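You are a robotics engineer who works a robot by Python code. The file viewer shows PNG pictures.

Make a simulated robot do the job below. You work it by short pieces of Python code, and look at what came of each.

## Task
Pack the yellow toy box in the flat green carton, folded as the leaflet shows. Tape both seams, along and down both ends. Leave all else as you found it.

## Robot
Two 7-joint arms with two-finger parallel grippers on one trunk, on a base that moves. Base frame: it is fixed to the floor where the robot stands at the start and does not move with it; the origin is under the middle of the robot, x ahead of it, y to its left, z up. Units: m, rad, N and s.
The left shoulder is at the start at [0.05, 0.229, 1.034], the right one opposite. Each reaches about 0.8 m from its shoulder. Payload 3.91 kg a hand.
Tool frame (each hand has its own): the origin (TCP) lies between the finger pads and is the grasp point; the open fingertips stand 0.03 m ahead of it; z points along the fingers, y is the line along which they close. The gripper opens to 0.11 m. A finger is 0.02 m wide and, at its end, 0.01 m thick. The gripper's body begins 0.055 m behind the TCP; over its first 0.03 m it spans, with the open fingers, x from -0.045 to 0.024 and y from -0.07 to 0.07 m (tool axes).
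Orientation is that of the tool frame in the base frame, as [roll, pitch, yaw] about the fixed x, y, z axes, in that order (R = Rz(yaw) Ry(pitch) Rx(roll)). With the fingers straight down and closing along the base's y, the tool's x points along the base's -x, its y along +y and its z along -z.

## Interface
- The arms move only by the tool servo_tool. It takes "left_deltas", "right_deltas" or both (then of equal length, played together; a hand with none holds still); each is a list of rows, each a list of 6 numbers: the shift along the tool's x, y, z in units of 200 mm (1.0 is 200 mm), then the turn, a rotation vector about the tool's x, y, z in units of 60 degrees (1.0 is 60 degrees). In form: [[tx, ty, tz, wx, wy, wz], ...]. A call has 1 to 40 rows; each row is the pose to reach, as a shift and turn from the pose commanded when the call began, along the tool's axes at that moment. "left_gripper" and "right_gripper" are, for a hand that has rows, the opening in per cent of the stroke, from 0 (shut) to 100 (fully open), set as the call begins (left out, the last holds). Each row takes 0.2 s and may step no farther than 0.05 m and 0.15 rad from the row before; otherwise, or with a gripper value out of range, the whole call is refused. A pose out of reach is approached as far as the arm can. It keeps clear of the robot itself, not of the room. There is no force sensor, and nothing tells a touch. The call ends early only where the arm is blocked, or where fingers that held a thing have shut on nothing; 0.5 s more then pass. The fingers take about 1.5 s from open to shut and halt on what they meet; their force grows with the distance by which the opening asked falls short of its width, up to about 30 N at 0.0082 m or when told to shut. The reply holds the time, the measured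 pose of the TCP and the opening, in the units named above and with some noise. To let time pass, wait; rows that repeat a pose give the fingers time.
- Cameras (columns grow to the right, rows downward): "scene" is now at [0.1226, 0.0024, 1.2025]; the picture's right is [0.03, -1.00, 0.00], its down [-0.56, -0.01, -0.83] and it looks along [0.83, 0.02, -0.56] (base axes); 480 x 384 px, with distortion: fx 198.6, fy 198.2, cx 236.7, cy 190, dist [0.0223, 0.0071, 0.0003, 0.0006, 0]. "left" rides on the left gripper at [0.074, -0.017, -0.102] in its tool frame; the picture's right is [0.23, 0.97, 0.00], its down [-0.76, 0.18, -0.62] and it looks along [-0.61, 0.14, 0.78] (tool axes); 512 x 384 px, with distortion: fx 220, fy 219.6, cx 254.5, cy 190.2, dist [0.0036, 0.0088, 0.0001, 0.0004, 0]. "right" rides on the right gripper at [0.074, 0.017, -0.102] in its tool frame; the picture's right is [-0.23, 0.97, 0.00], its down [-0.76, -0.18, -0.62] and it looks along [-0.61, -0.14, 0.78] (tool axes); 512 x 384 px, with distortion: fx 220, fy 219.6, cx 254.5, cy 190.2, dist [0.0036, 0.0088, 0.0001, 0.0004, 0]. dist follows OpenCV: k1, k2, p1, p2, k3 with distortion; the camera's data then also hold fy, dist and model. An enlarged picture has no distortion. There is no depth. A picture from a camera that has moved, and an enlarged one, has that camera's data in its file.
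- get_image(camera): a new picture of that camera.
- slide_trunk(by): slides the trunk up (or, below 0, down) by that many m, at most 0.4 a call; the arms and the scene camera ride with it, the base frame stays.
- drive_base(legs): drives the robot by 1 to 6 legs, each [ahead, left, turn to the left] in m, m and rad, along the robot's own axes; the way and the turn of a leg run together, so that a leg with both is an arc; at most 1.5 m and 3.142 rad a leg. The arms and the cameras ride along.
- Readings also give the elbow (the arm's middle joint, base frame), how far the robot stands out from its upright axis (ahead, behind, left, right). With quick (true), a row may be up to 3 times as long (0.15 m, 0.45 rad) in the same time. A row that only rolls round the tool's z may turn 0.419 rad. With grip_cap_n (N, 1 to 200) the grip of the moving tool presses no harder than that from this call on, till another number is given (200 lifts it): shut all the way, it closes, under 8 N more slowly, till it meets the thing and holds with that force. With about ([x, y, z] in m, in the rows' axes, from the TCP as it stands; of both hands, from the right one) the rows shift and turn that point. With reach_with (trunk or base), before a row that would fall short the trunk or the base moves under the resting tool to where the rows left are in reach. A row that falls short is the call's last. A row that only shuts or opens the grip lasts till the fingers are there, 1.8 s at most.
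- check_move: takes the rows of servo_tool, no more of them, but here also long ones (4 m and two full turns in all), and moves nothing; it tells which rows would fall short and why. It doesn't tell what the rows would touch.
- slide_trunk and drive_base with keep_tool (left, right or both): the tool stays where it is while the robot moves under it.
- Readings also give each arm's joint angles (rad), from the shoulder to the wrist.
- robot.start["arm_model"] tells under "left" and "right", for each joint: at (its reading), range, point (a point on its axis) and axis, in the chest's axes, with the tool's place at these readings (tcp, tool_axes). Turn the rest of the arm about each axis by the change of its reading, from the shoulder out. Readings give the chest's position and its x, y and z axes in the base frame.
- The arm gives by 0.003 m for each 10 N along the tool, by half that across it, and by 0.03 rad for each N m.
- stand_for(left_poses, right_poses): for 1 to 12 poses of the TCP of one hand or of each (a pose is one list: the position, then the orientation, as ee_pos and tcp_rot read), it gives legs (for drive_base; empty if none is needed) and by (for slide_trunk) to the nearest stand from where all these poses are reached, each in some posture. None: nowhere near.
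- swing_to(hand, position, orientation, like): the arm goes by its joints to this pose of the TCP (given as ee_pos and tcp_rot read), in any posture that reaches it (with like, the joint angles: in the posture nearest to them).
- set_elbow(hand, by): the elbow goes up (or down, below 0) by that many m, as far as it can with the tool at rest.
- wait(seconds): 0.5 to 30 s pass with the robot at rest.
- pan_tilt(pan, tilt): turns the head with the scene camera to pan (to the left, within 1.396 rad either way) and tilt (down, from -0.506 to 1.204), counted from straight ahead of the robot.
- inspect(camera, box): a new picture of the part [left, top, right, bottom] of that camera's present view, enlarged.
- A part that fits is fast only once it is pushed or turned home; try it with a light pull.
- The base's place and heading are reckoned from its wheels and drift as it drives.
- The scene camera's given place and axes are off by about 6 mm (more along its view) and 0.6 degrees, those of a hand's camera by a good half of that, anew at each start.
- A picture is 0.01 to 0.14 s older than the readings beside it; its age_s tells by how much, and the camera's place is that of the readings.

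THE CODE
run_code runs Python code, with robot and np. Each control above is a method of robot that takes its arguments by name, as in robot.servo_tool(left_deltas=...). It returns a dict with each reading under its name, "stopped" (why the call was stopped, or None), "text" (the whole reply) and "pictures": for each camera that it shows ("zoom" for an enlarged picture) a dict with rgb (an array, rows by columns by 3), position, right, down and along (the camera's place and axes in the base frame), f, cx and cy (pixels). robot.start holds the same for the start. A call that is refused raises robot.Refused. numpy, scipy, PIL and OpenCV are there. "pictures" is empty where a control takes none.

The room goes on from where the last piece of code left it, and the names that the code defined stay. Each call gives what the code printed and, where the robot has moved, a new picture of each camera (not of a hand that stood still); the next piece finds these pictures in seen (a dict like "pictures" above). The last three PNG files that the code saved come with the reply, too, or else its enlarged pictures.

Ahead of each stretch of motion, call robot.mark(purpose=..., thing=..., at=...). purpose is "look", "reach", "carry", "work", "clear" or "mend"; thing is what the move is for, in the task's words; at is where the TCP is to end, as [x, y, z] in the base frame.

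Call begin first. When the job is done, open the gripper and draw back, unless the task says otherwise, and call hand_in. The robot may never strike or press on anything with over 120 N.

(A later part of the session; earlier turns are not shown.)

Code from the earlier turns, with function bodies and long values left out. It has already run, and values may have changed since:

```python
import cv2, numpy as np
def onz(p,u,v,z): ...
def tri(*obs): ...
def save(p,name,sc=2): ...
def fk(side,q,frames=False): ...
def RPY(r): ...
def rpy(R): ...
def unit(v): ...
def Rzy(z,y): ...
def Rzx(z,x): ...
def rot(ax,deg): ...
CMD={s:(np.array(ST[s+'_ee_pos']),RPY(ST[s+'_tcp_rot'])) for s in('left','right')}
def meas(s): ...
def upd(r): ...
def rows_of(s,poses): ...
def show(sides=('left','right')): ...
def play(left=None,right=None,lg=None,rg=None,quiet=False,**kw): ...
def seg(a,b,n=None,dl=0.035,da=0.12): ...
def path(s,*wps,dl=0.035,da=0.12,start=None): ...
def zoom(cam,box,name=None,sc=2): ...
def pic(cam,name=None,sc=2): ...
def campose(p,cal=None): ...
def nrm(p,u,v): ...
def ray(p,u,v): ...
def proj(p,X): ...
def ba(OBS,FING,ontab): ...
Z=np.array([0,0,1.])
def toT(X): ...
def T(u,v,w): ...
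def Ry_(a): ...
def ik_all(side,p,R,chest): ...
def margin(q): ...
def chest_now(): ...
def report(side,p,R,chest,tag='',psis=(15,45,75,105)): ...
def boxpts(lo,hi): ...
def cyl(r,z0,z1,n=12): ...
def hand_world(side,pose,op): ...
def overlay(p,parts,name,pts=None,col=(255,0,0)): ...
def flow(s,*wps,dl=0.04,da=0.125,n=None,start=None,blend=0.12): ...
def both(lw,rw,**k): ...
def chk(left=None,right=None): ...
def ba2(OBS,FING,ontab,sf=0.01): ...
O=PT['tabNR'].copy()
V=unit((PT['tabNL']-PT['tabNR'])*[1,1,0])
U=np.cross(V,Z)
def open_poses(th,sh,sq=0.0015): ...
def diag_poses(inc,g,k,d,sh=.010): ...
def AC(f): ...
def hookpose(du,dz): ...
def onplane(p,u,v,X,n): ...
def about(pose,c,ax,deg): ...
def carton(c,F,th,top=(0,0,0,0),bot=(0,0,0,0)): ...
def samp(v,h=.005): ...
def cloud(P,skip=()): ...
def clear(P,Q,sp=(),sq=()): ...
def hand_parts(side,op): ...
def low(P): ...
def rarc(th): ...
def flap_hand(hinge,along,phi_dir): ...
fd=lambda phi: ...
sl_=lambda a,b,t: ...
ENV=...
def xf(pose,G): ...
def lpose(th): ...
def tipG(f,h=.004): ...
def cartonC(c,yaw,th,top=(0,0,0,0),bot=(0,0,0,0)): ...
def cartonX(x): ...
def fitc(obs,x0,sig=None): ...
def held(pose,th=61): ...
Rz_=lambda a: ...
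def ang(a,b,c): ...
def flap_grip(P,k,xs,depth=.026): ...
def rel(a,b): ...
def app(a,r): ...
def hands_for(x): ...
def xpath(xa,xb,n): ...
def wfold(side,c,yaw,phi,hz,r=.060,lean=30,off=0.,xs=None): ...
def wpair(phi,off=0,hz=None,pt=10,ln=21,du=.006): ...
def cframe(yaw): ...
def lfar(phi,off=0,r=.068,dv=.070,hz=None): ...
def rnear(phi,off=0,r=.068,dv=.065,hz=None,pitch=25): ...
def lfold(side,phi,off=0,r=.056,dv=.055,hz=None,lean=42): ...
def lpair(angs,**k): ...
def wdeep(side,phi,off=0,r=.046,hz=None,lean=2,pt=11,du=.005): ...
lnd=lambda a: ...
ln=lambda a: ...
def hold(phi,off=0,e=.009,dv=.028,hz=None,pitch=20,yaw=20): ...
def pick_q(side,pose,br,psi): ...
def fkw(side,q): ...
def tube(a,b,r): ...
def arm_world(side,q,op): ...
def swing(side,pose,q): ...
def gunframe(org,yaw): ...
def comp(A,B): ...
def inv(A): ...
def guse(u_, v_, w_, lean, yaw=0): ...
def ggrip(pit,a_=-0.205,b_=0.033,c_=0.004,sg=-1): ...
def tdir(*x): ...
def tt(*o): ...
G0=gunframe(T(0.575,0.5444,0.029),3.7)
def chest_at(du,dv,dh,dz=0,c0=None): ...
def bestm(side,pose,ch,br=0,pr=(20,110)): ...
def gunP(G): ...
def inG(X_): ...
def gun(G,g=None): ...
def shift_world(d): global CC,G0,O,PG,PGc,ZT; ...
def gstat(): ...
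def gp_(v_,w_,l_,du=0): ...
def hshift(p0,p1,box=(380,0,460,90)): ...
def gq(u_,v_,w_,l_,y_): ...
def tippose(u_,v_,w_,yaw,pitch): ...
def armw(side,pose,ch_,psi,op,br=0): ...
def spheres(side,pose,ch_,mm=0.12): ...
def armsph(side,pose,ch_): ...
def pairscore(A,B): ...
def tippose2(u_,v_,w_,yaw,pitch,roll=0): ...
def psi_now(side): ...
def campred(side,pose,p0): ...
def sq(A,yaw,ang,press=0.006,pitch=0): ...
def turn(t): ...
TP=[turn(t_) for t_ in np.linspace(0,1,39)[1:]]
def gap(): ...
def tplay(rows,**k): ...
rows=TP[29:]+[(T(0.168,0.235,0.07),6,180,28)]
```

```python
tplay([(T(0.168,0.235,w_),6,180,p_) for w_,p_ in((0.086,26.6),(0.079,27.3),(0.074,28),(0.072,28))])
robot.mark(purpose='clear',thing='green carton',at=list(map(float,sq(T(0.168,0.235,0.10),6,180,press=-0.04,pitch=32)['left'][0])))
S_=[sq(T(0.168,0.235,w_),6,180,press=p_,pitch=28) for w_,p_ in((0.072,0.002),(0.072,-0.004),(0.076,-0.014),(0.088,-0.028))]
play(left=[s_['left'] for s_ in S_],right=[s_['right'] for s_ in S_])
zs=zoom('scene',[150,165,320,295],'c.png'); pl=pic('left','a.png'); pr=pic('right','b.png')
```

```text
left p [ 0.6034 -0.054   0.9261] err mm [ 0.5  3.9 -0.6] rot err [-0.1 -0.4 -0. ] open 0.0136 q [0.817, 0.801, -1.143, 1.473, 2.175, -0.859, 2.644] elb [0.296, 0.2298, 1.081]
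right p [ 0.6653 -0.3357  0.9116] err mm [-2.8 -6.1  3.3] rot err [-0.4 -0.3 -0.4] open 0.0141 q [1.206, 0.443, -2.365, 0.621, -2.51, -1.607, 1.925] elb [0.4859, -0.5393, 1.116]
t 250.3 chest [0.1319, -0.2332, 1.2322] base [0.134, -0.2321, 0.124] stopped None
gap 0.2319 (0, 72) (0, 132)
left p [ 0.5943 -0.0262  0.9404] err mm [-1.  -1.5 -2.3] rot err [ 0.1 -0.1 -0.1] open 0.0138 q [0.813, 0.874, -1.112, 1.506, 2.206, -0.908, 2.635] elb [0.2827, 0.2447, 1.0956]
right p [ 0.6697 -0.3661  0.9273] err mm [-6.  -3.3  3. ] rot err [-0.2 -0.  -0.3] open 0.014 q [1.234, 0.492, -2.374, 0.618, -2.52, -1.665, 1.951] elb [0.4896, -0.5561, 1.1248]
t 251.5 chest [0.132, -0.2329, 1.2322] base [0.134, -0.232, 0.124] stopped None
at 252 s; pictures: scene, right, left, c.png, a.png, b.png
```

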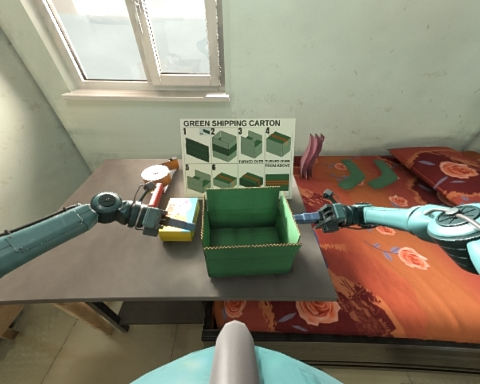

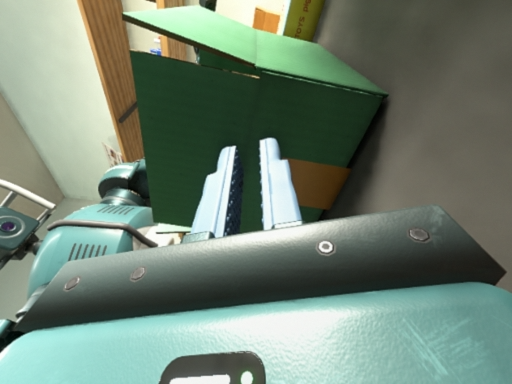

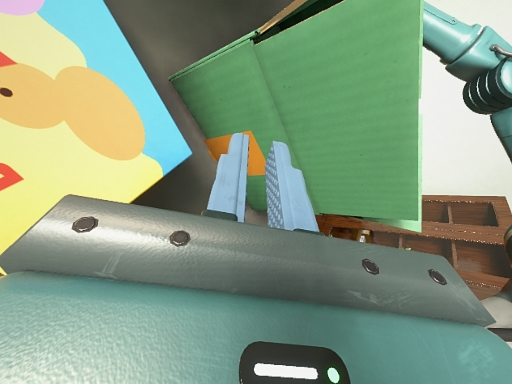

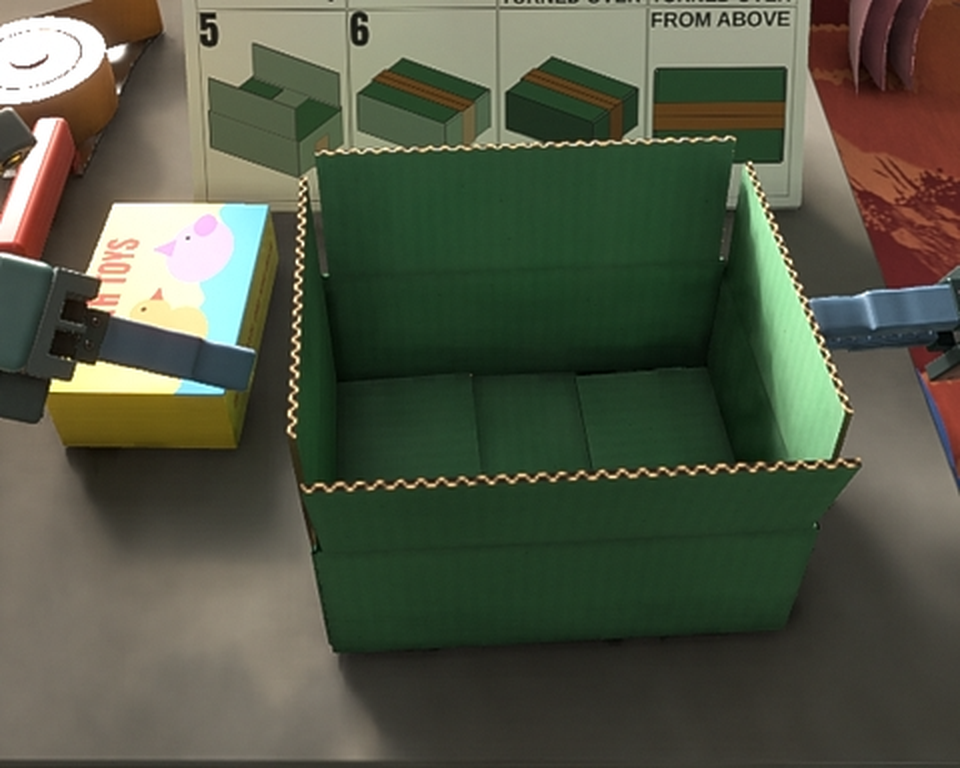

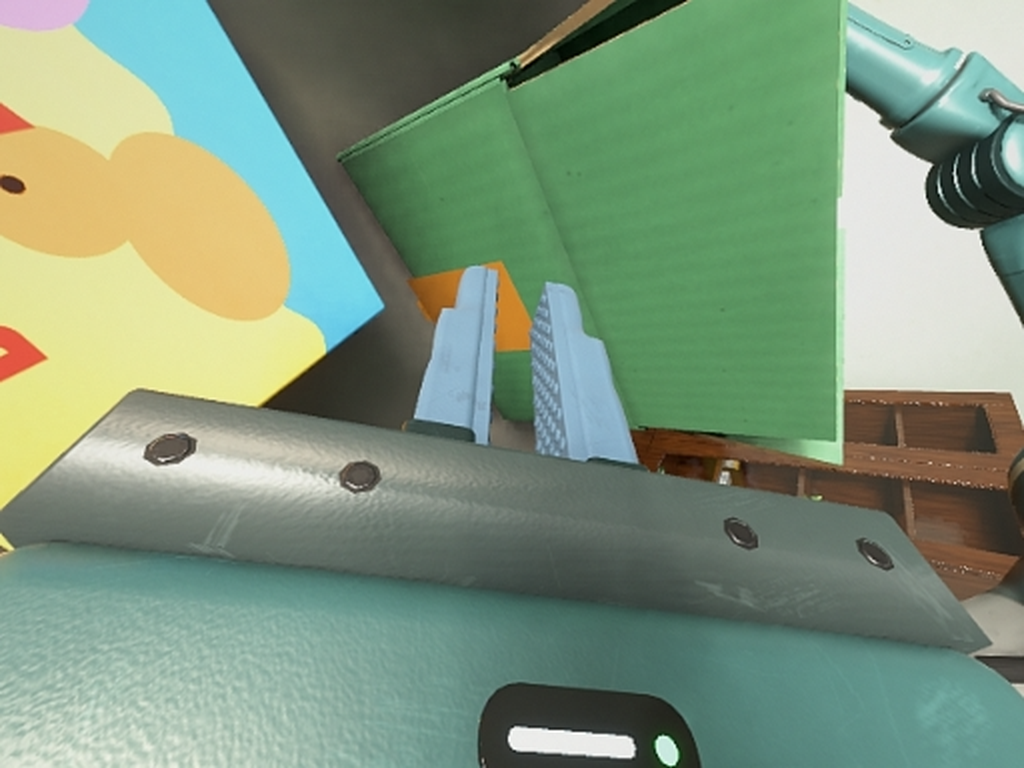

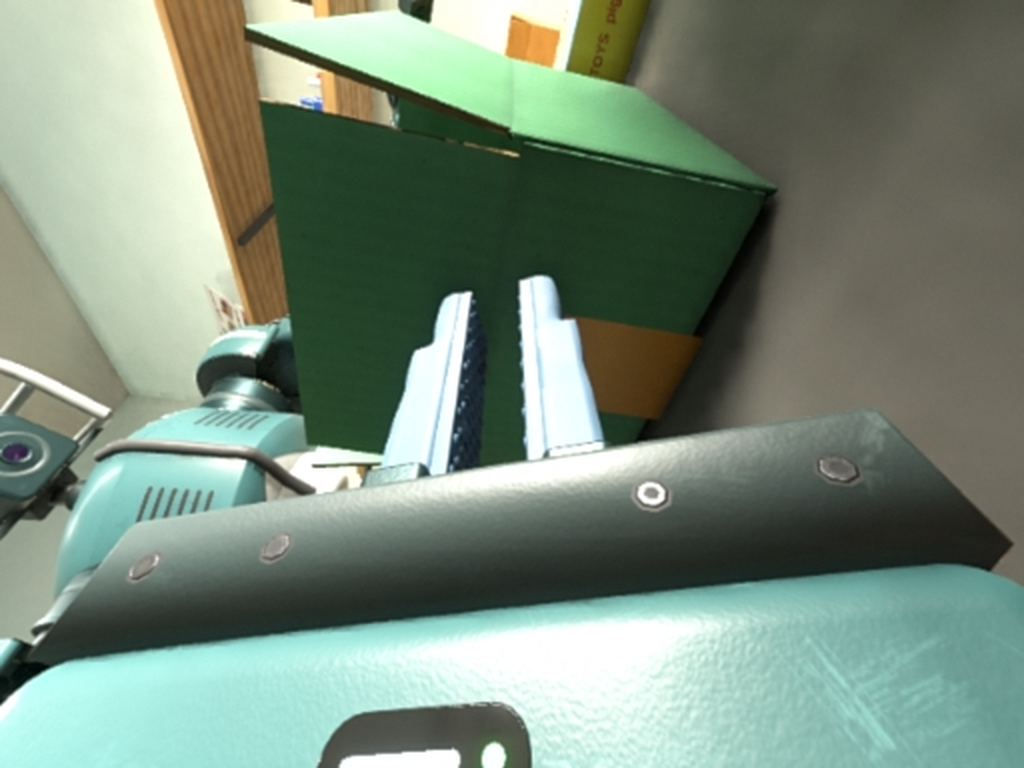

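```python
x3=np.array([134,232,49,0,0,4,92,-12,0,-7,0,90,93,90,93.])
obs=[(zs,'t2',5,316,152),(zs,'t2',1,734,137),(zs,'t0',1,301,492),(zs,'t0',5,861,465),(zs,'t1',5,750,163),(zs,'t1',1,854,415),(zs,'t3',1,301,175),(zs,'t3',5,288,436),(zs,'w0',1,312,555),(zs,'w0',5,819,526),(zs,'w0',0,329,650),(zs,'w0',4,787,627),
(pr,'t2',1,246,27),(pr,'w2',1,511,133),(pr,'w2',0,776,190),(pr,'t1',5,262,101),(pl,'w2',5,515,61),(pl,'w2',4,337,157),(pl,'t3',5,836,440)]
x3=np.array(fitc(obs,x3)); overlay(zs,cartonX(x3),'a.png')
zt=zoom('scene',[150,190,210,245],'b.png')
for u_,v_,w_ in [(113,204,.05),(268,205,.05),(48,394,.05),(226,394,.05),(64,446,0),(237,447,0)]: print(np.round(toT(onz(zs,u_,v_,O[2]+w_)),4))
X_,e_=tt((zs,226,394),(pl,385,307)); print(np.round(toT(X_),4),e_, np.round(toT(onz(pl,205,0,X_[2])),4),np.round(toT(onz(pl,262,405,X_[2])),4))
```

```text
centre [136.9 231.2  48.7] rot [-0.5  0.1  2.9] theta 93.5 top [-13.9   1.5  -7.7  -0.7] bot [90. 93. 90. 93.] res [1.7 1.6 0.5 0.5 1.7 1.5 2.4 0.9 1.4 0.7 2.3 0.9 0.5 0.2 1.  1.4 0.6 2.3
 1.2]
[0.3141 0.498  0.05  ]
[0.3136 0.3991 0.05  ]
[0.1657 0.4952 0.05  ]
[0.166  0.3994 0.05  ]
[0.1671 0.4994 0.    ]
[0.1668 0.401  0.    ]
[0.167  0.4011 0.0471] ([0.0013, 0.0013],) [0.251  0.4014 0.0471] [0.1664 0.453  0.0471]
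at 252 s; pictures: a.png, b.png
```

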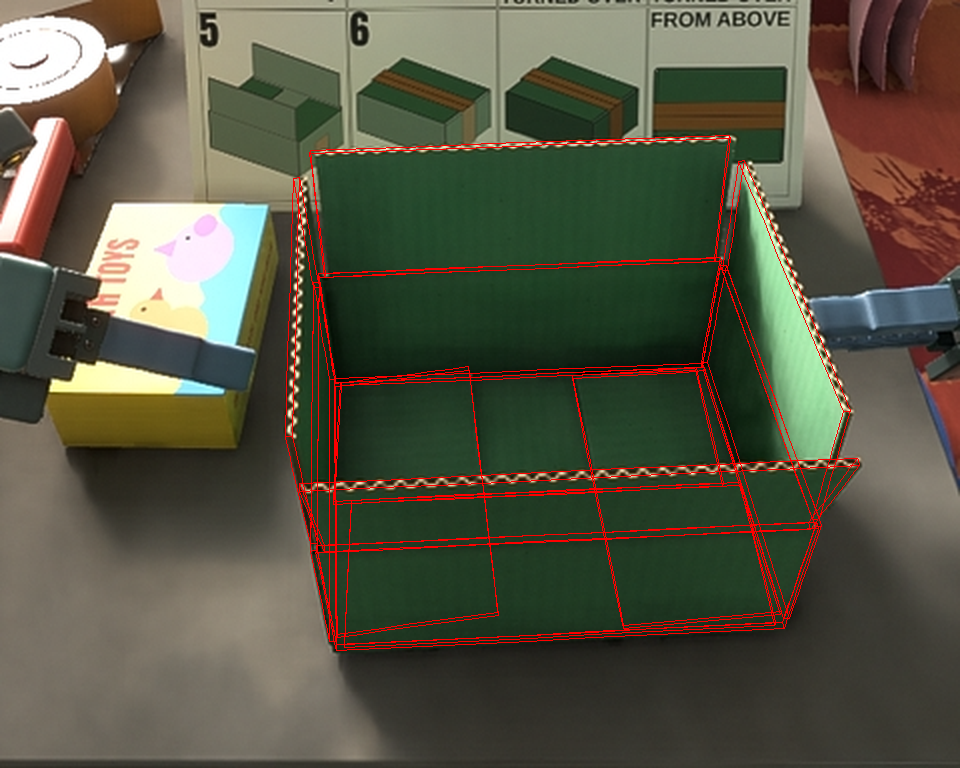

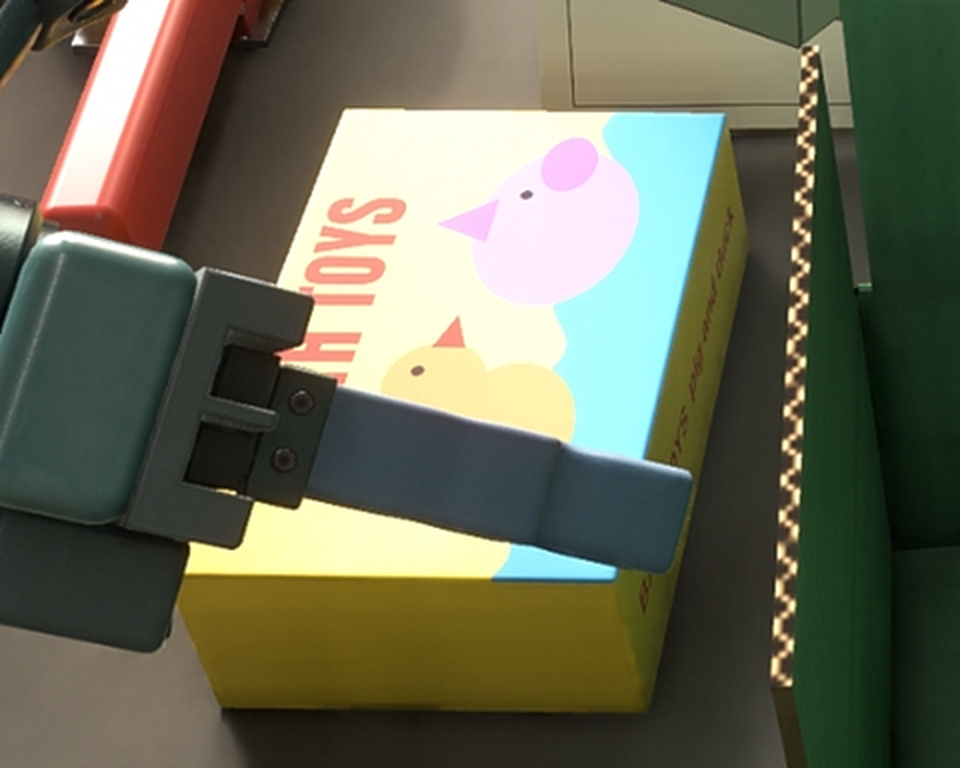

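```python
ENV['toy']=np.array([T(*p_) for p_ in boxpts([0.166,0.400,0],[0.314,0.4988,0.049])])
Rtoy=Rzx(-Z,-U); PT_=(T(0.254,0.4497,0.040),Rtoy)
l_=CMD['left']
wl=[(T(0.175,0.435,0.135),Rzx(tdir(0.05,-0.75,-0.66),tdir(0.1,-0.66,0.75))),(T(0.22,0.45,0.135),Rzx(tdir(0,-0.35,-0.94),tdir(-0.75,-0.62,0.2))),(PT_[0]+0.07*Z,Rtoy)]
fl=flow('left',*wl); CB={'c_'+k:v for k,v in cartonX(x3).items()}; ENVa={**ENV,**CB,**{'g_'+k:v for k,v in gun(G0).items()}}
print(len(fl),[clear(hand_world('left',p_,min(0.11,0.014+0.016*i_)),ENVa) for i_,p_ in enumerate(fl) if i_%2])
robot.mark(purpose='reach',thing='yellow toy box',at=list(map(float,PT_[0])))
ok_=chk(left=fl)
```

```text
24 ['24 f-tip/toy', '28 f-tip/toy', '38 f-tip/toy', '55 f-tip/toy', '>60', '51 f+tip/toy', '42 f+tip/toy', '38 f+tip/toy', '35 f+tip/toy', '34 f+tip/toy', '32 f+tip/toy', '31 f-tip/toy']
every row is in reach
at 252 s; pictures: scene
```

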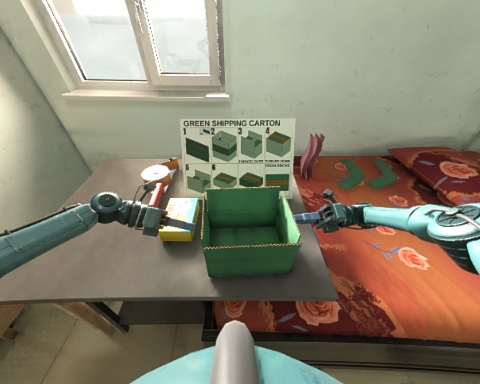

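```python
play(left=fl,lg=100); print(psi_now('left'))
pl=pic('left'); overlay(pl,{'toy':ENV['toy'],**{k:v for k,v in hand_world('left',PT_,0.11).items() if 'tip' in k}},'a.png')
```

```text
left p [0.693  0.0271 0.9485] err mm [-0.1  0.3 -0.8] rot err [ 0.4 -0.2 -0.1] open 0.1099 q [1.342, 0.436, -1.464, 1.054, 1.381, -1.477, 0.607] elb [0.4204, 0.1472, 1.169]
t 256.8 chest [0.1321, -0.233, 1.2321] base [0.134, -0.232, 0.124] stopped None
(0, 84)
at 257 s; pictures: scene, left, a.png
```

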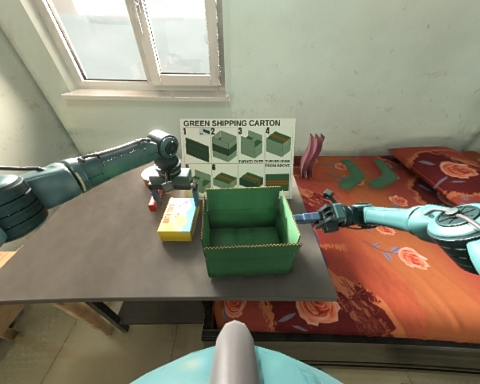

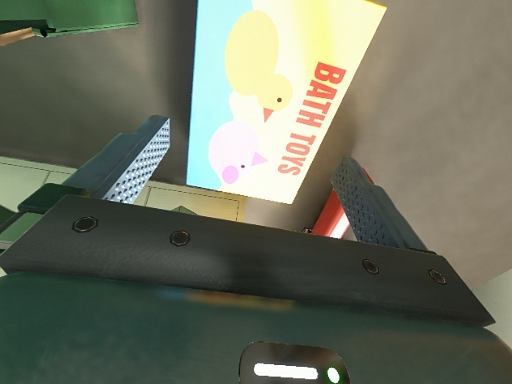

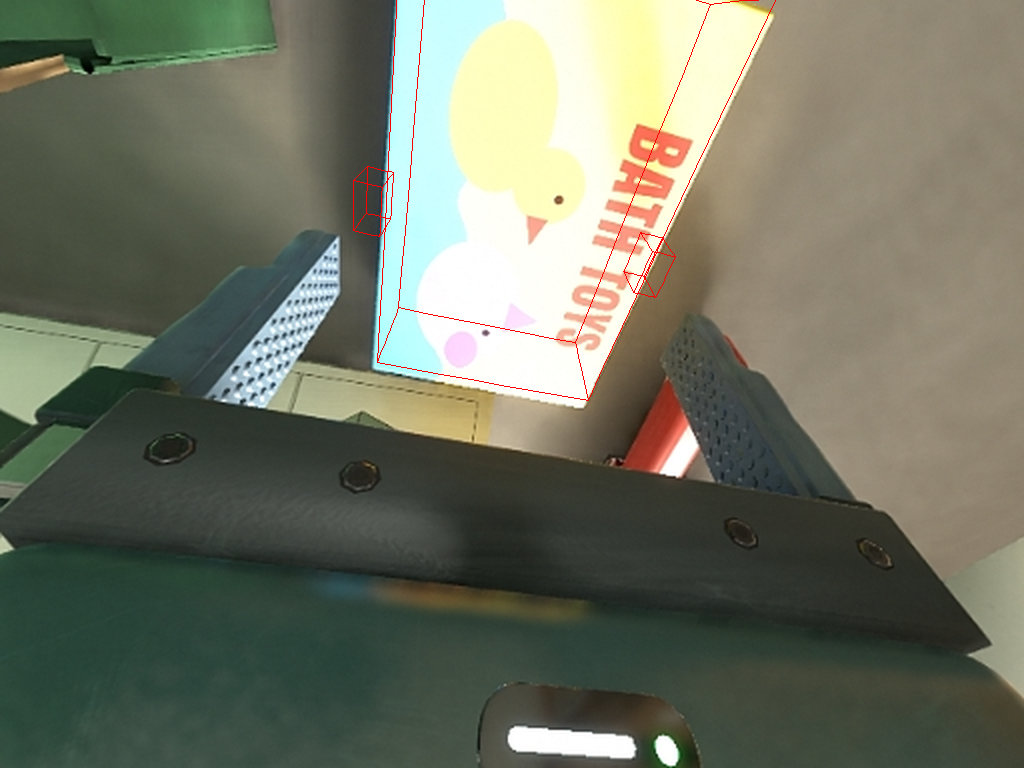

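```python
PT_=(T(0.254,0.4492,0.040),Rtoy)
play(left=seg(CMD['left'],PT_,4),quiet=True)
play(left=[PT_],lg=0,grip_cap_n=18)
PTm=meas('left'); TOYH=(ENV['toy']-PTm[0])@PTm[1]
Nn=rot(Z,3.2)@V; Ff=rot(Z,3.2)@U; CC=T(0.137,0.2312,0)
PIn=(CC-0.019*Nn+0.050*Z,Rzx(-Z,Nn))
robot.mark(purpose='carry',thing='yellow toy box',at=list(map(float,PIn[0])))
wl=[(PT_[0]+0.07*Z,Rtoy),(T(0.235,0.44,0.215),sl_(Rtoy,PIn[1],0.25)),(T(0.185,0.33,0.255),sl_(Rtoy,PIn[1],0.75)),(PIn[0]+0.19*Z,PIn[1])]
fl=flow('left',*wl); ENVb={k:v for k,v in ENVa.items() if k!='toy'}
print(len(fl),[clear({'toy':p_[0]+TOYH@p_[1].T},ENVb) for p_ in fl[1::2]])
ok_=chk(left=fl+[PIn])
```

```text
left p [0.6924 0.0275 0.8777] err mm [-0.8  1.1 -1.6] rot err [ 0.2 -0.   0.2] open 0.0981 q [1.23, 0.379, -1.471, 0.923, 1.33, -1.36, 0.55] elb [0.4203, 0.1306, 1.1349]
t 259.0 chest [0.1321, -0.2329, 1.2321] base [0.134, -0.232, 0.124] stopped None
16 ['45 toy/c_w3', '44 toy/c_t3', '30 toy/c_t2', '18 toy/c_t2', '30 toy/c_t2', '41 toy/c_t2', '35 toy/c_t2', '38 toy/c_t1']
every row is in reach
at 259 s; pictures: scene, left
```

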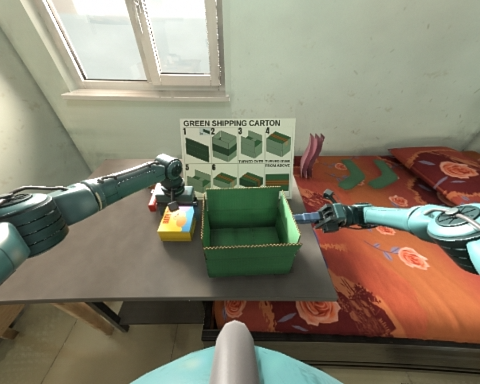

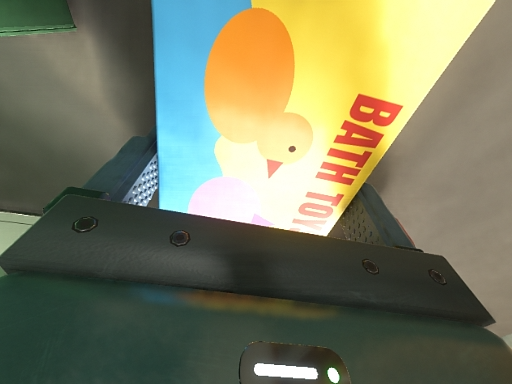

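```python
wl=[(PT_[0]+0.07*Z,Rtoy),(T(0.238,0.447,0.228),sl_(Rtoy,PIn[1],0.2)),(T(0.185,0.33,0.26),sl_(Rtoy,PIn[1],0.75)),(PIn[0]+0.185*Z,PIn[1])]
fl=flow('left',*wl); play(left=fl); print(psi_now('left'))
m_=meas('left'); zs=zoom('scene',[150,140,320,290],'c.png'); overlay(zs,{'toy':m_[0]+TOYH@m_[1].T},'c.png')
for h_ in (0.12,0.06,0): 
    p_=(PIn[0]+h_*Z,PIn[1]); print(clear({'toy':p_[0]+TOYH@p_[1].T},{k:v for k,v in CB.items() if k[2]!='b'}),clear(hand_world('left',p_,0.107),{k:v for k,v in CB.items() if k[2]!='b'}))
pl=pic('left'); overlay(pl,{k:v for k,v in CB.items() if k[2]=='t'},'a.png')
```

```text
left p [ 0.6067 -0.2239  1.073 ] err mm [ 0.6 -1.2 -1.3] rot err [ 0.2 -0.   0.3] open 0.0979 q [1.541, 0.056, -1.435, 1.321, 1.506, -1.696, -0.258] elb [0.4639, 0.0416, 1.2254]
t 262.7 chest [0.1322, -0.2329, 1.2323] base [0.134, -0.232, 0.124] stopped None
(0, 81)
24 toy/c_t1 20 f+/c_t2
26 toy/c_t1 11 f+/c_t2
27 toy/c_w1 11 f+/c_w2
at 263 s; pictures: scene, left, c.png, a.png
```

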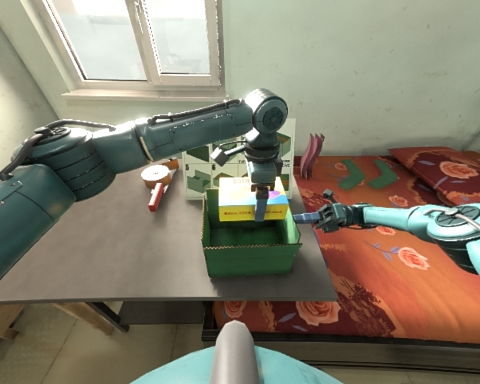

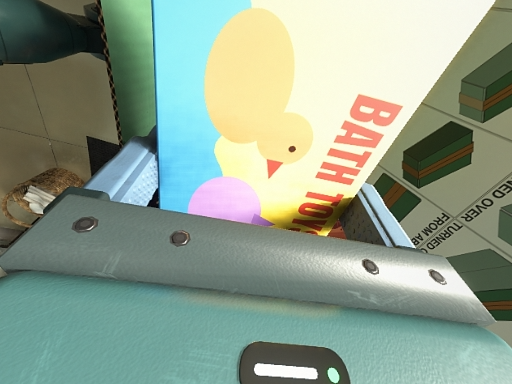

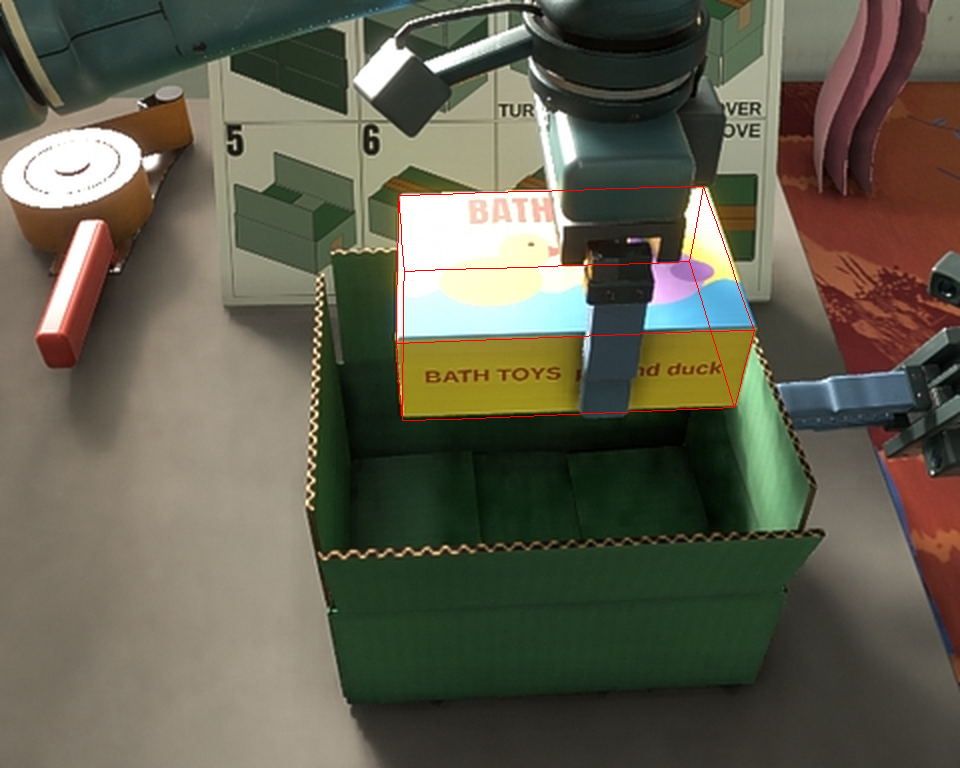

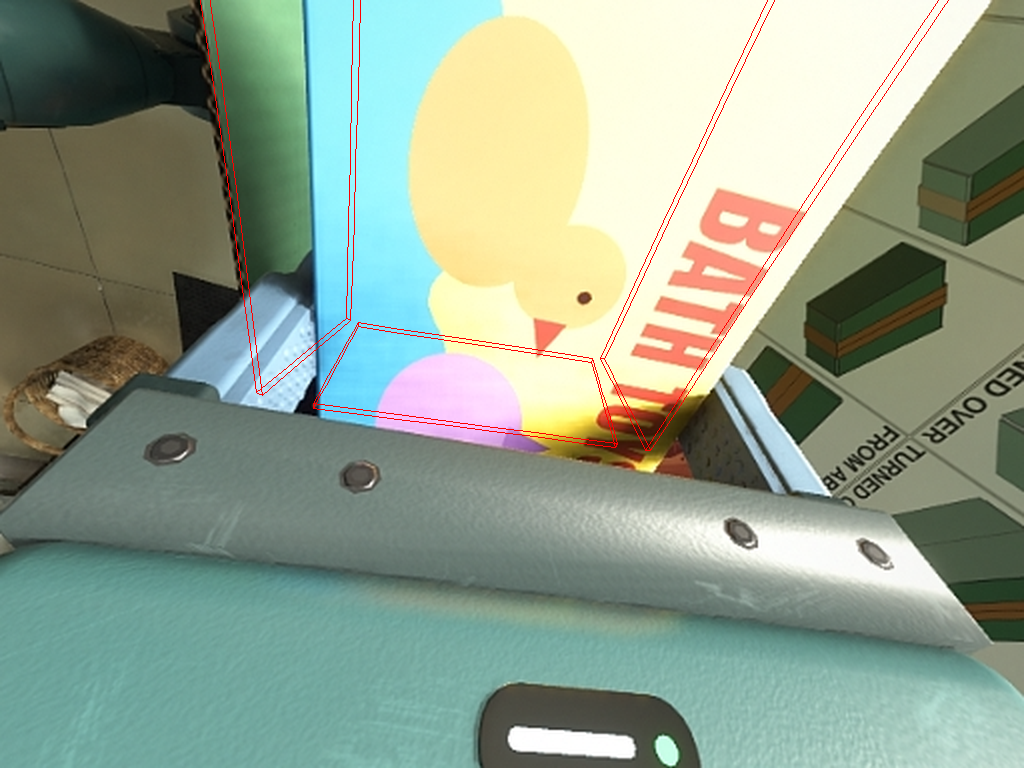

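```python
PIn=(PIn[0]-0.001*U,PIn[1])
fl=seg(CMD['left'],(PIn[0]+0.02*Z,PIn[1]),6)+[(PIn[0]+h_*Z,PIn[1]) for h_ in (0.009,0.003,0)]
play(left=fl); zs=zoom('scene',[150,140,320,290],'c.png')
```

```text
left p [ 0.6046 -0.2247  0.8865] err mm [-0.5 -1.9 -2.8] rot err [ 0.3 -0.   0.4] open 0.0979 q [1.246, 0.024, -1.62, 1.19, 1.285, -1.403, -0.318] elb [0.4441, 0.0246, 1.1321]
t 264.7 chest [0.1322, -0.2329, 1.232] base [0.134, -0.232, 0.124] stopped None
at 265 s; pictures: scene, left, c.png
```

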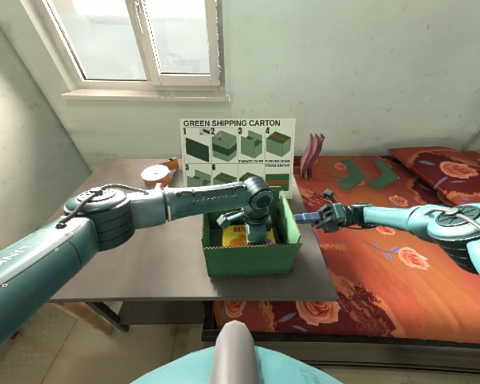

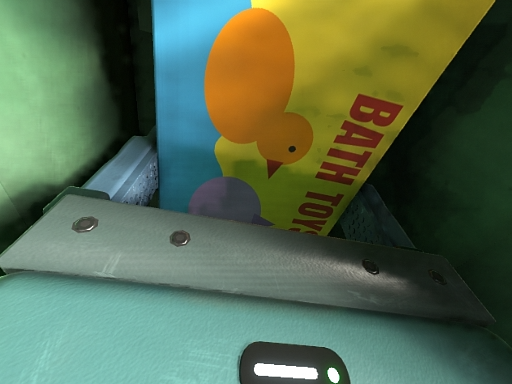

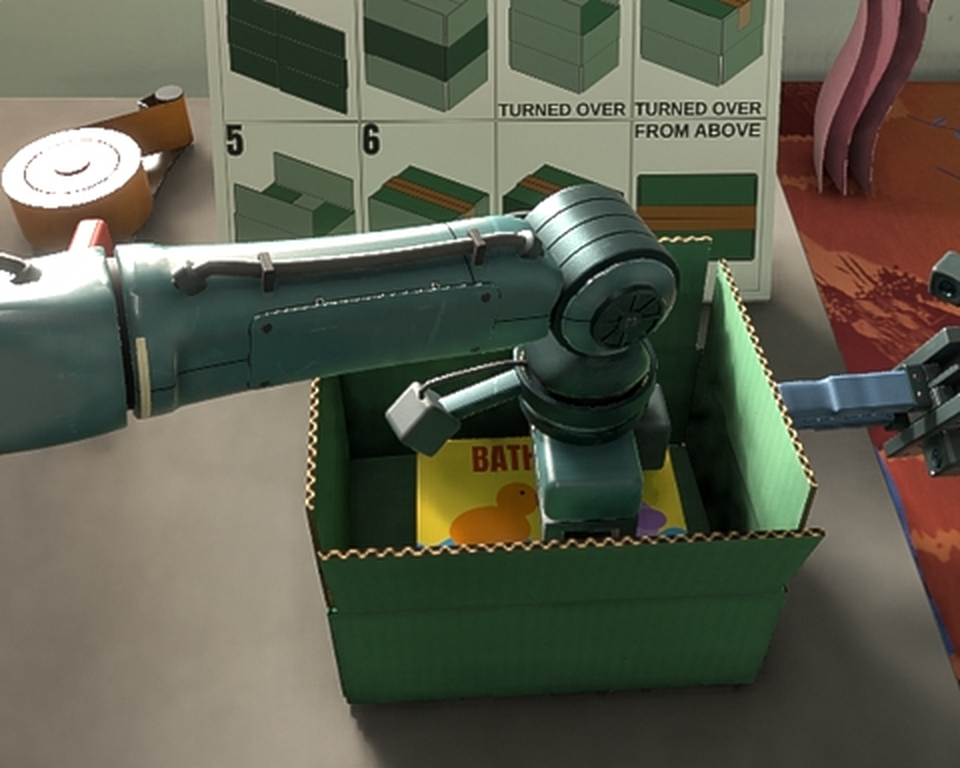

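```python
play(left=[(PIn[0]-0.0015*Z,PIn[1])],quiet=True)
robot.mark(purpose='clear',thing='yellow toy box',at=list(map(float,PIn[0]+0.17*Z)))
play(left=[CMD['left']],lg=97,grip_cap_n=200)
YS=5.8; YLg=2.9; HS=0.091
def sL(phi,off=0,dw=0,r=0.056):
    Ns,Fs=rot(Z,YS)@V,rot(Z,YS)@U; f_=np.radians(phi); h_=CC+0.111*(rot(Z,YLg)@V)+0.042*Fs+HS*Z
    e_=h_+Ns*(-r*np.sin(f_)+(0.0015+off)*np.cos(f_))+Z*(r*np.cos(f_)+(0.0015+off)*np.sin(f_)+dw)
    return (e_-0.055*Ns+0.03*Z,Rzx(-Z,Fs))
def sR(phi,off=0,r=0.06,pitch=None):
    Ns,Fs=rot(Z,YS)@V,rot(Z,YS)@U; f_=np.radians(phi); h_=CC-0.111*(rot(Z,YLg)@V)-0.008*Fs+HS*Z
    e_=toT(h_-Ns*(-r*np.sin(f_)+(0.0015+off)*np.cos(f_))+Z*(r*np.cos(f_)+(0.0015+off)*np.sin(f_)))
    P=tippose2(*e_,90+YS-3,4+8*phi/85 if pitch is None else pitch); return (P[0]+np.array([0.004,0.002,-0.003]),P[1])
Lp=sL(0,0.016)
wl=[(PIn[0]+0.08*Z,PIn[1]),(PIn[0]+0.165*Z,PIn[1]),(0.5*(PIn[0]+0.185*Z)+0.5*(Lp[0]+0.058*Z),sl_(PIn[1],Lp[1],0.55)),(Lp[0]+0.045*Z,Lp[1]),Lp]
B_=both(wl,[sR(0,0.016)]); print(len(B_['left']),chk(**B_))
CT={k:v for k,v in CB.items() if k[2]!='b'}
print([clear(hand_world('left',p_,0.108),CT) for p_ in B_['left']]); print([clear(hand_world('right',p_,0.0),{**CT,'t':ENV['table']}) for p_ in B_['right'][::4]])
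sched=[(0,0),(10,10),(20,20),(31,23),(42,26),(53,29),(63,33),(72,38),(79,45),(83,54),(85,64),(85,74),(85,84),(85,90)]
chk(right=[sR(0,0.016)]+[sR(a_) for a_,b_ in sched])
print([clear(hand_world('left',sL(b_),0.11),hand_world('right',sR(a_),0)) for a_,b_ in sched[-4:]], clear(hand_world('right',sR(85),0),{k:CB[k] for k in('c_t0','c_t2','c_w1')}))
```

```text
left p [ 0.6045 -0.222   0.8857] err mm [-0.6  0.8 -2.1] rot err [ 0.2 -0.1  0.4] open 0.1068 q [1.244, 0.028, -1.62, 1.192, 1.283, -1.401, -0.319] elb [0.4447, 0.0264, 1.1306]
t 265.7 chest [0.1321, -0.2329, 1.232] base [0.134, -0.232, 0.124] stopped None
every row is in reach
19 True
['10 f-/c_t0', '10 f-/c_t0', '17 f+/c_t2', '22 f+/c_t2', '27 f+tip/c_t2', '26 f+tip/c_t2', '26 f+tip/c_t2', '27 f+tip/c_t2', '28 f+tip/c_t2', '31 f+tip/c_t2', '34 f+tip/c_t2', '35 f+tip/c_t2', '34 f-tip/c_t3', '29 f-tip/c_t3', '27 f-tip/c_t3', '24 f-tip/c_t3', '21 f-tip/c_t3', '11 f-tip/c_t3', '11 f-tip/c_t3']
['26 rail/t', '25 f+tip/c_t1', '22 f-tip/c_t1', '19 f-tip/c_t1', '16 f-tip/c_t1']
every row is in reach
['34 f+tip/f+', '33 f+tip/f+', '32 f+/f+', '32 f+/f+'] 15 f+/c_w1
at 266 s; pictures: scene, left
```

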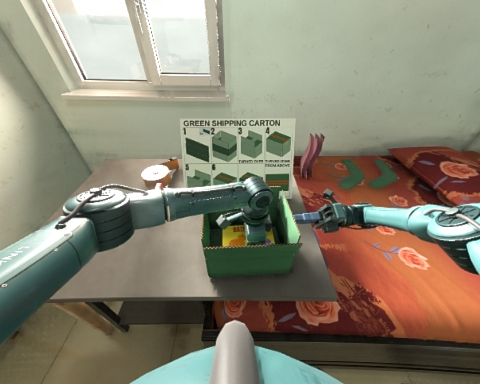

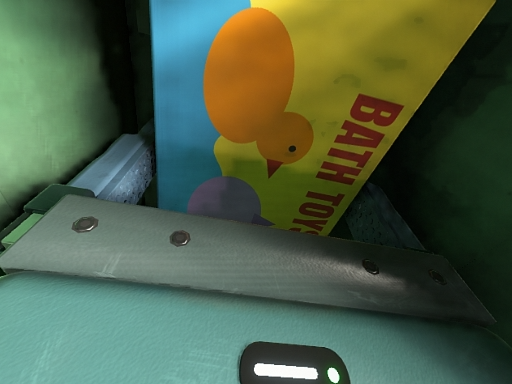

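```python
robot.mark(purpose='reach',thing='top short flaps',at=list(map(float,Lp[0])))
play(left=B_['left'][:5],right=B_['right'][:5],rg=0,quiet=True)
play(left=B_['left'][5:],right=B_['right'][5:],lg=100); print(psi_now('left'),psi_now('right'))
zs=zoom('scene',[150,140,330,290],'c.png'); overlay(zs,CT,'c.png'); pl=pic('left','a.png')
chk(left=[sL(b_) for a_,b_ in sched],right=[sR(a_) for a_,b_ in sched])
```

```text
left p [ 0.6315 -0.1227  1.0136] err mm [-1.8 -0.7 -2.7] rot err [ 0.3 -0.   0.2] open 0.1099 q [1.47, 0.295, -1.511, 1.381, 1.463, -1.587, -1.962] elb [0.4419, 0.1089, 1.2011]
right p [ 0.6216 -0.3588  1.0019] err mm [-4.8  0.2  2.5] rot err [ 0.  -0.2 -0.2] open 0.0001 q [1.517, 0.874, -2.248, 1.353, -2.786, -1.223, 0.838] elb [0.445, -0.6542, 1.2046]
t 270.6 chest [0.1332, -0.2333, 1.2306] base [0.134, -0.232, 0.124] stopped None
(0, 87) (0, 114)
every row is in reach
at 271 s; pictures: scene, right, left, c.png, a.png
```

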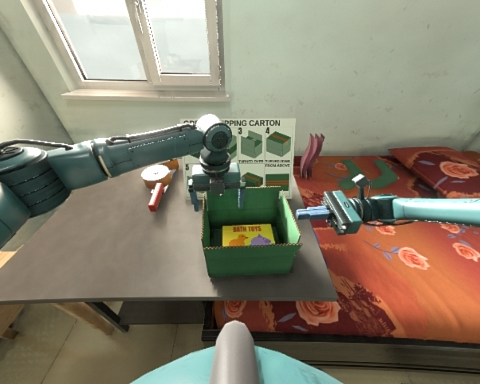

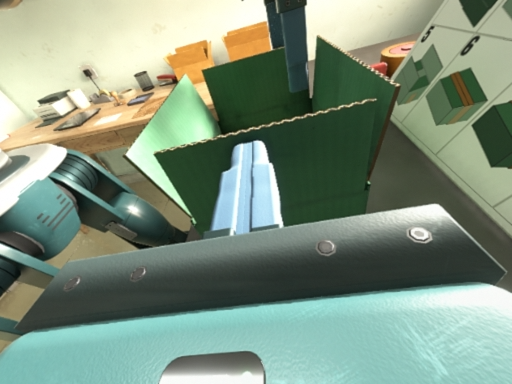

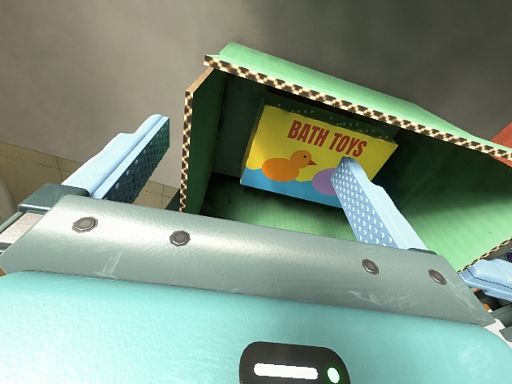

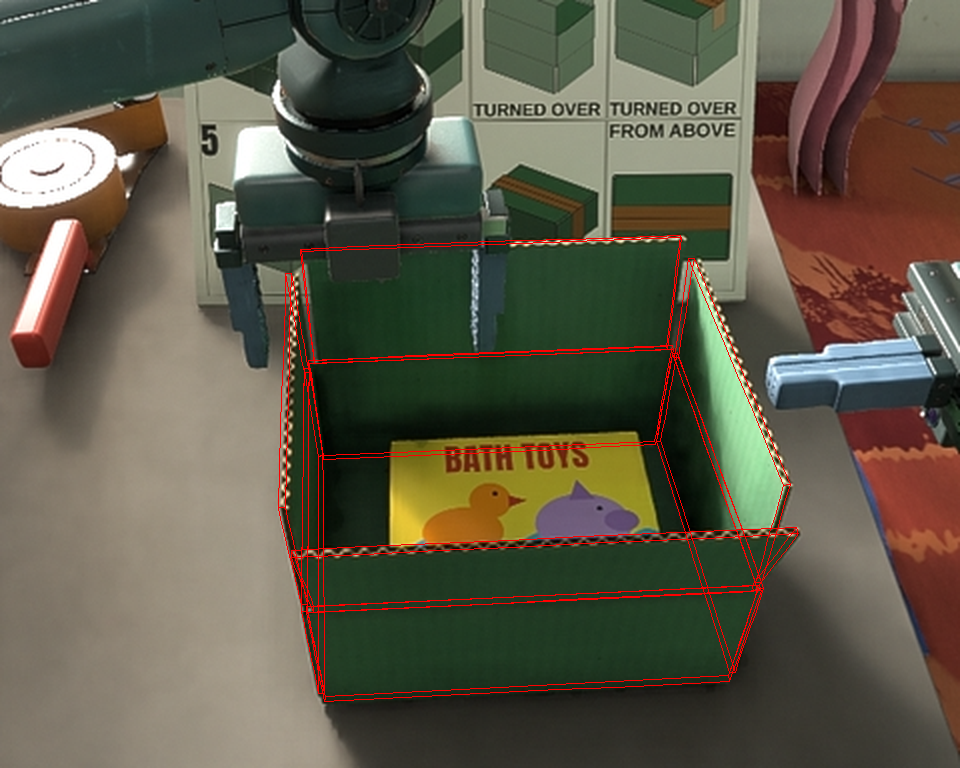

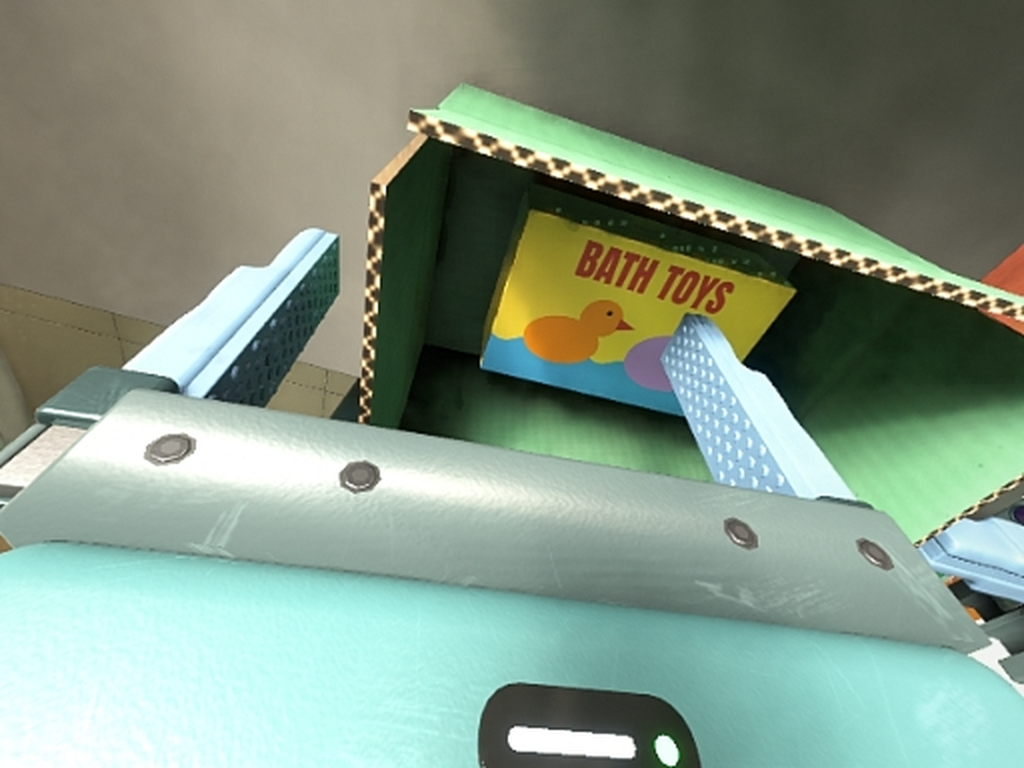

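```python
robot.mark(purpose='work',thing='top short flaps',at=list(map(float,sL(90,dw=-0.018)[0])))
fl=[sL(0,0.007)]+[sL(b_) for a_,b_ in sched]; fr=[sR(0,0.007)]+[sR(a_) for a_,b_ in sched]
play(left=fl[:11],right=fr[:11])
zs=zoom('scene',[150,140,330,290],'c.png'); overlay(zs,{k:v for k,v in CT.items() if k in('c_w0','c_t0','c_t2')},'c.png'); pr=pic('right','a.png')
```

```text
left p [ 0.6477 -0.1818  0.9941] err mm [ 0.9  0.6 -0.3] rot err [ 1.1 -0.2  0.2] open 0.11 q [1.44, 0.093, -1.525, 1.175, 1.424, -1.564, -1.963] elb [0.4585, 0.0464, 1.1934]
right p [ 0.604  -0.2855  0.9552] err mm [-5.3 -3.4  3.2] rot err [ 0.4  0.  -0.1] open 0.0001 q [1.475, 0.733, -2.246, 1.431, -2.779, -0.946, 0.792] elb [0.4753, -0.623, 1.1975]
t 273.1 chest [0.1328, -0.2333, 1.2305] base [0.134, -0.2321, 0.124] stopped None
at 273 s; pictures: scene, right, left, c.png, a.png
```

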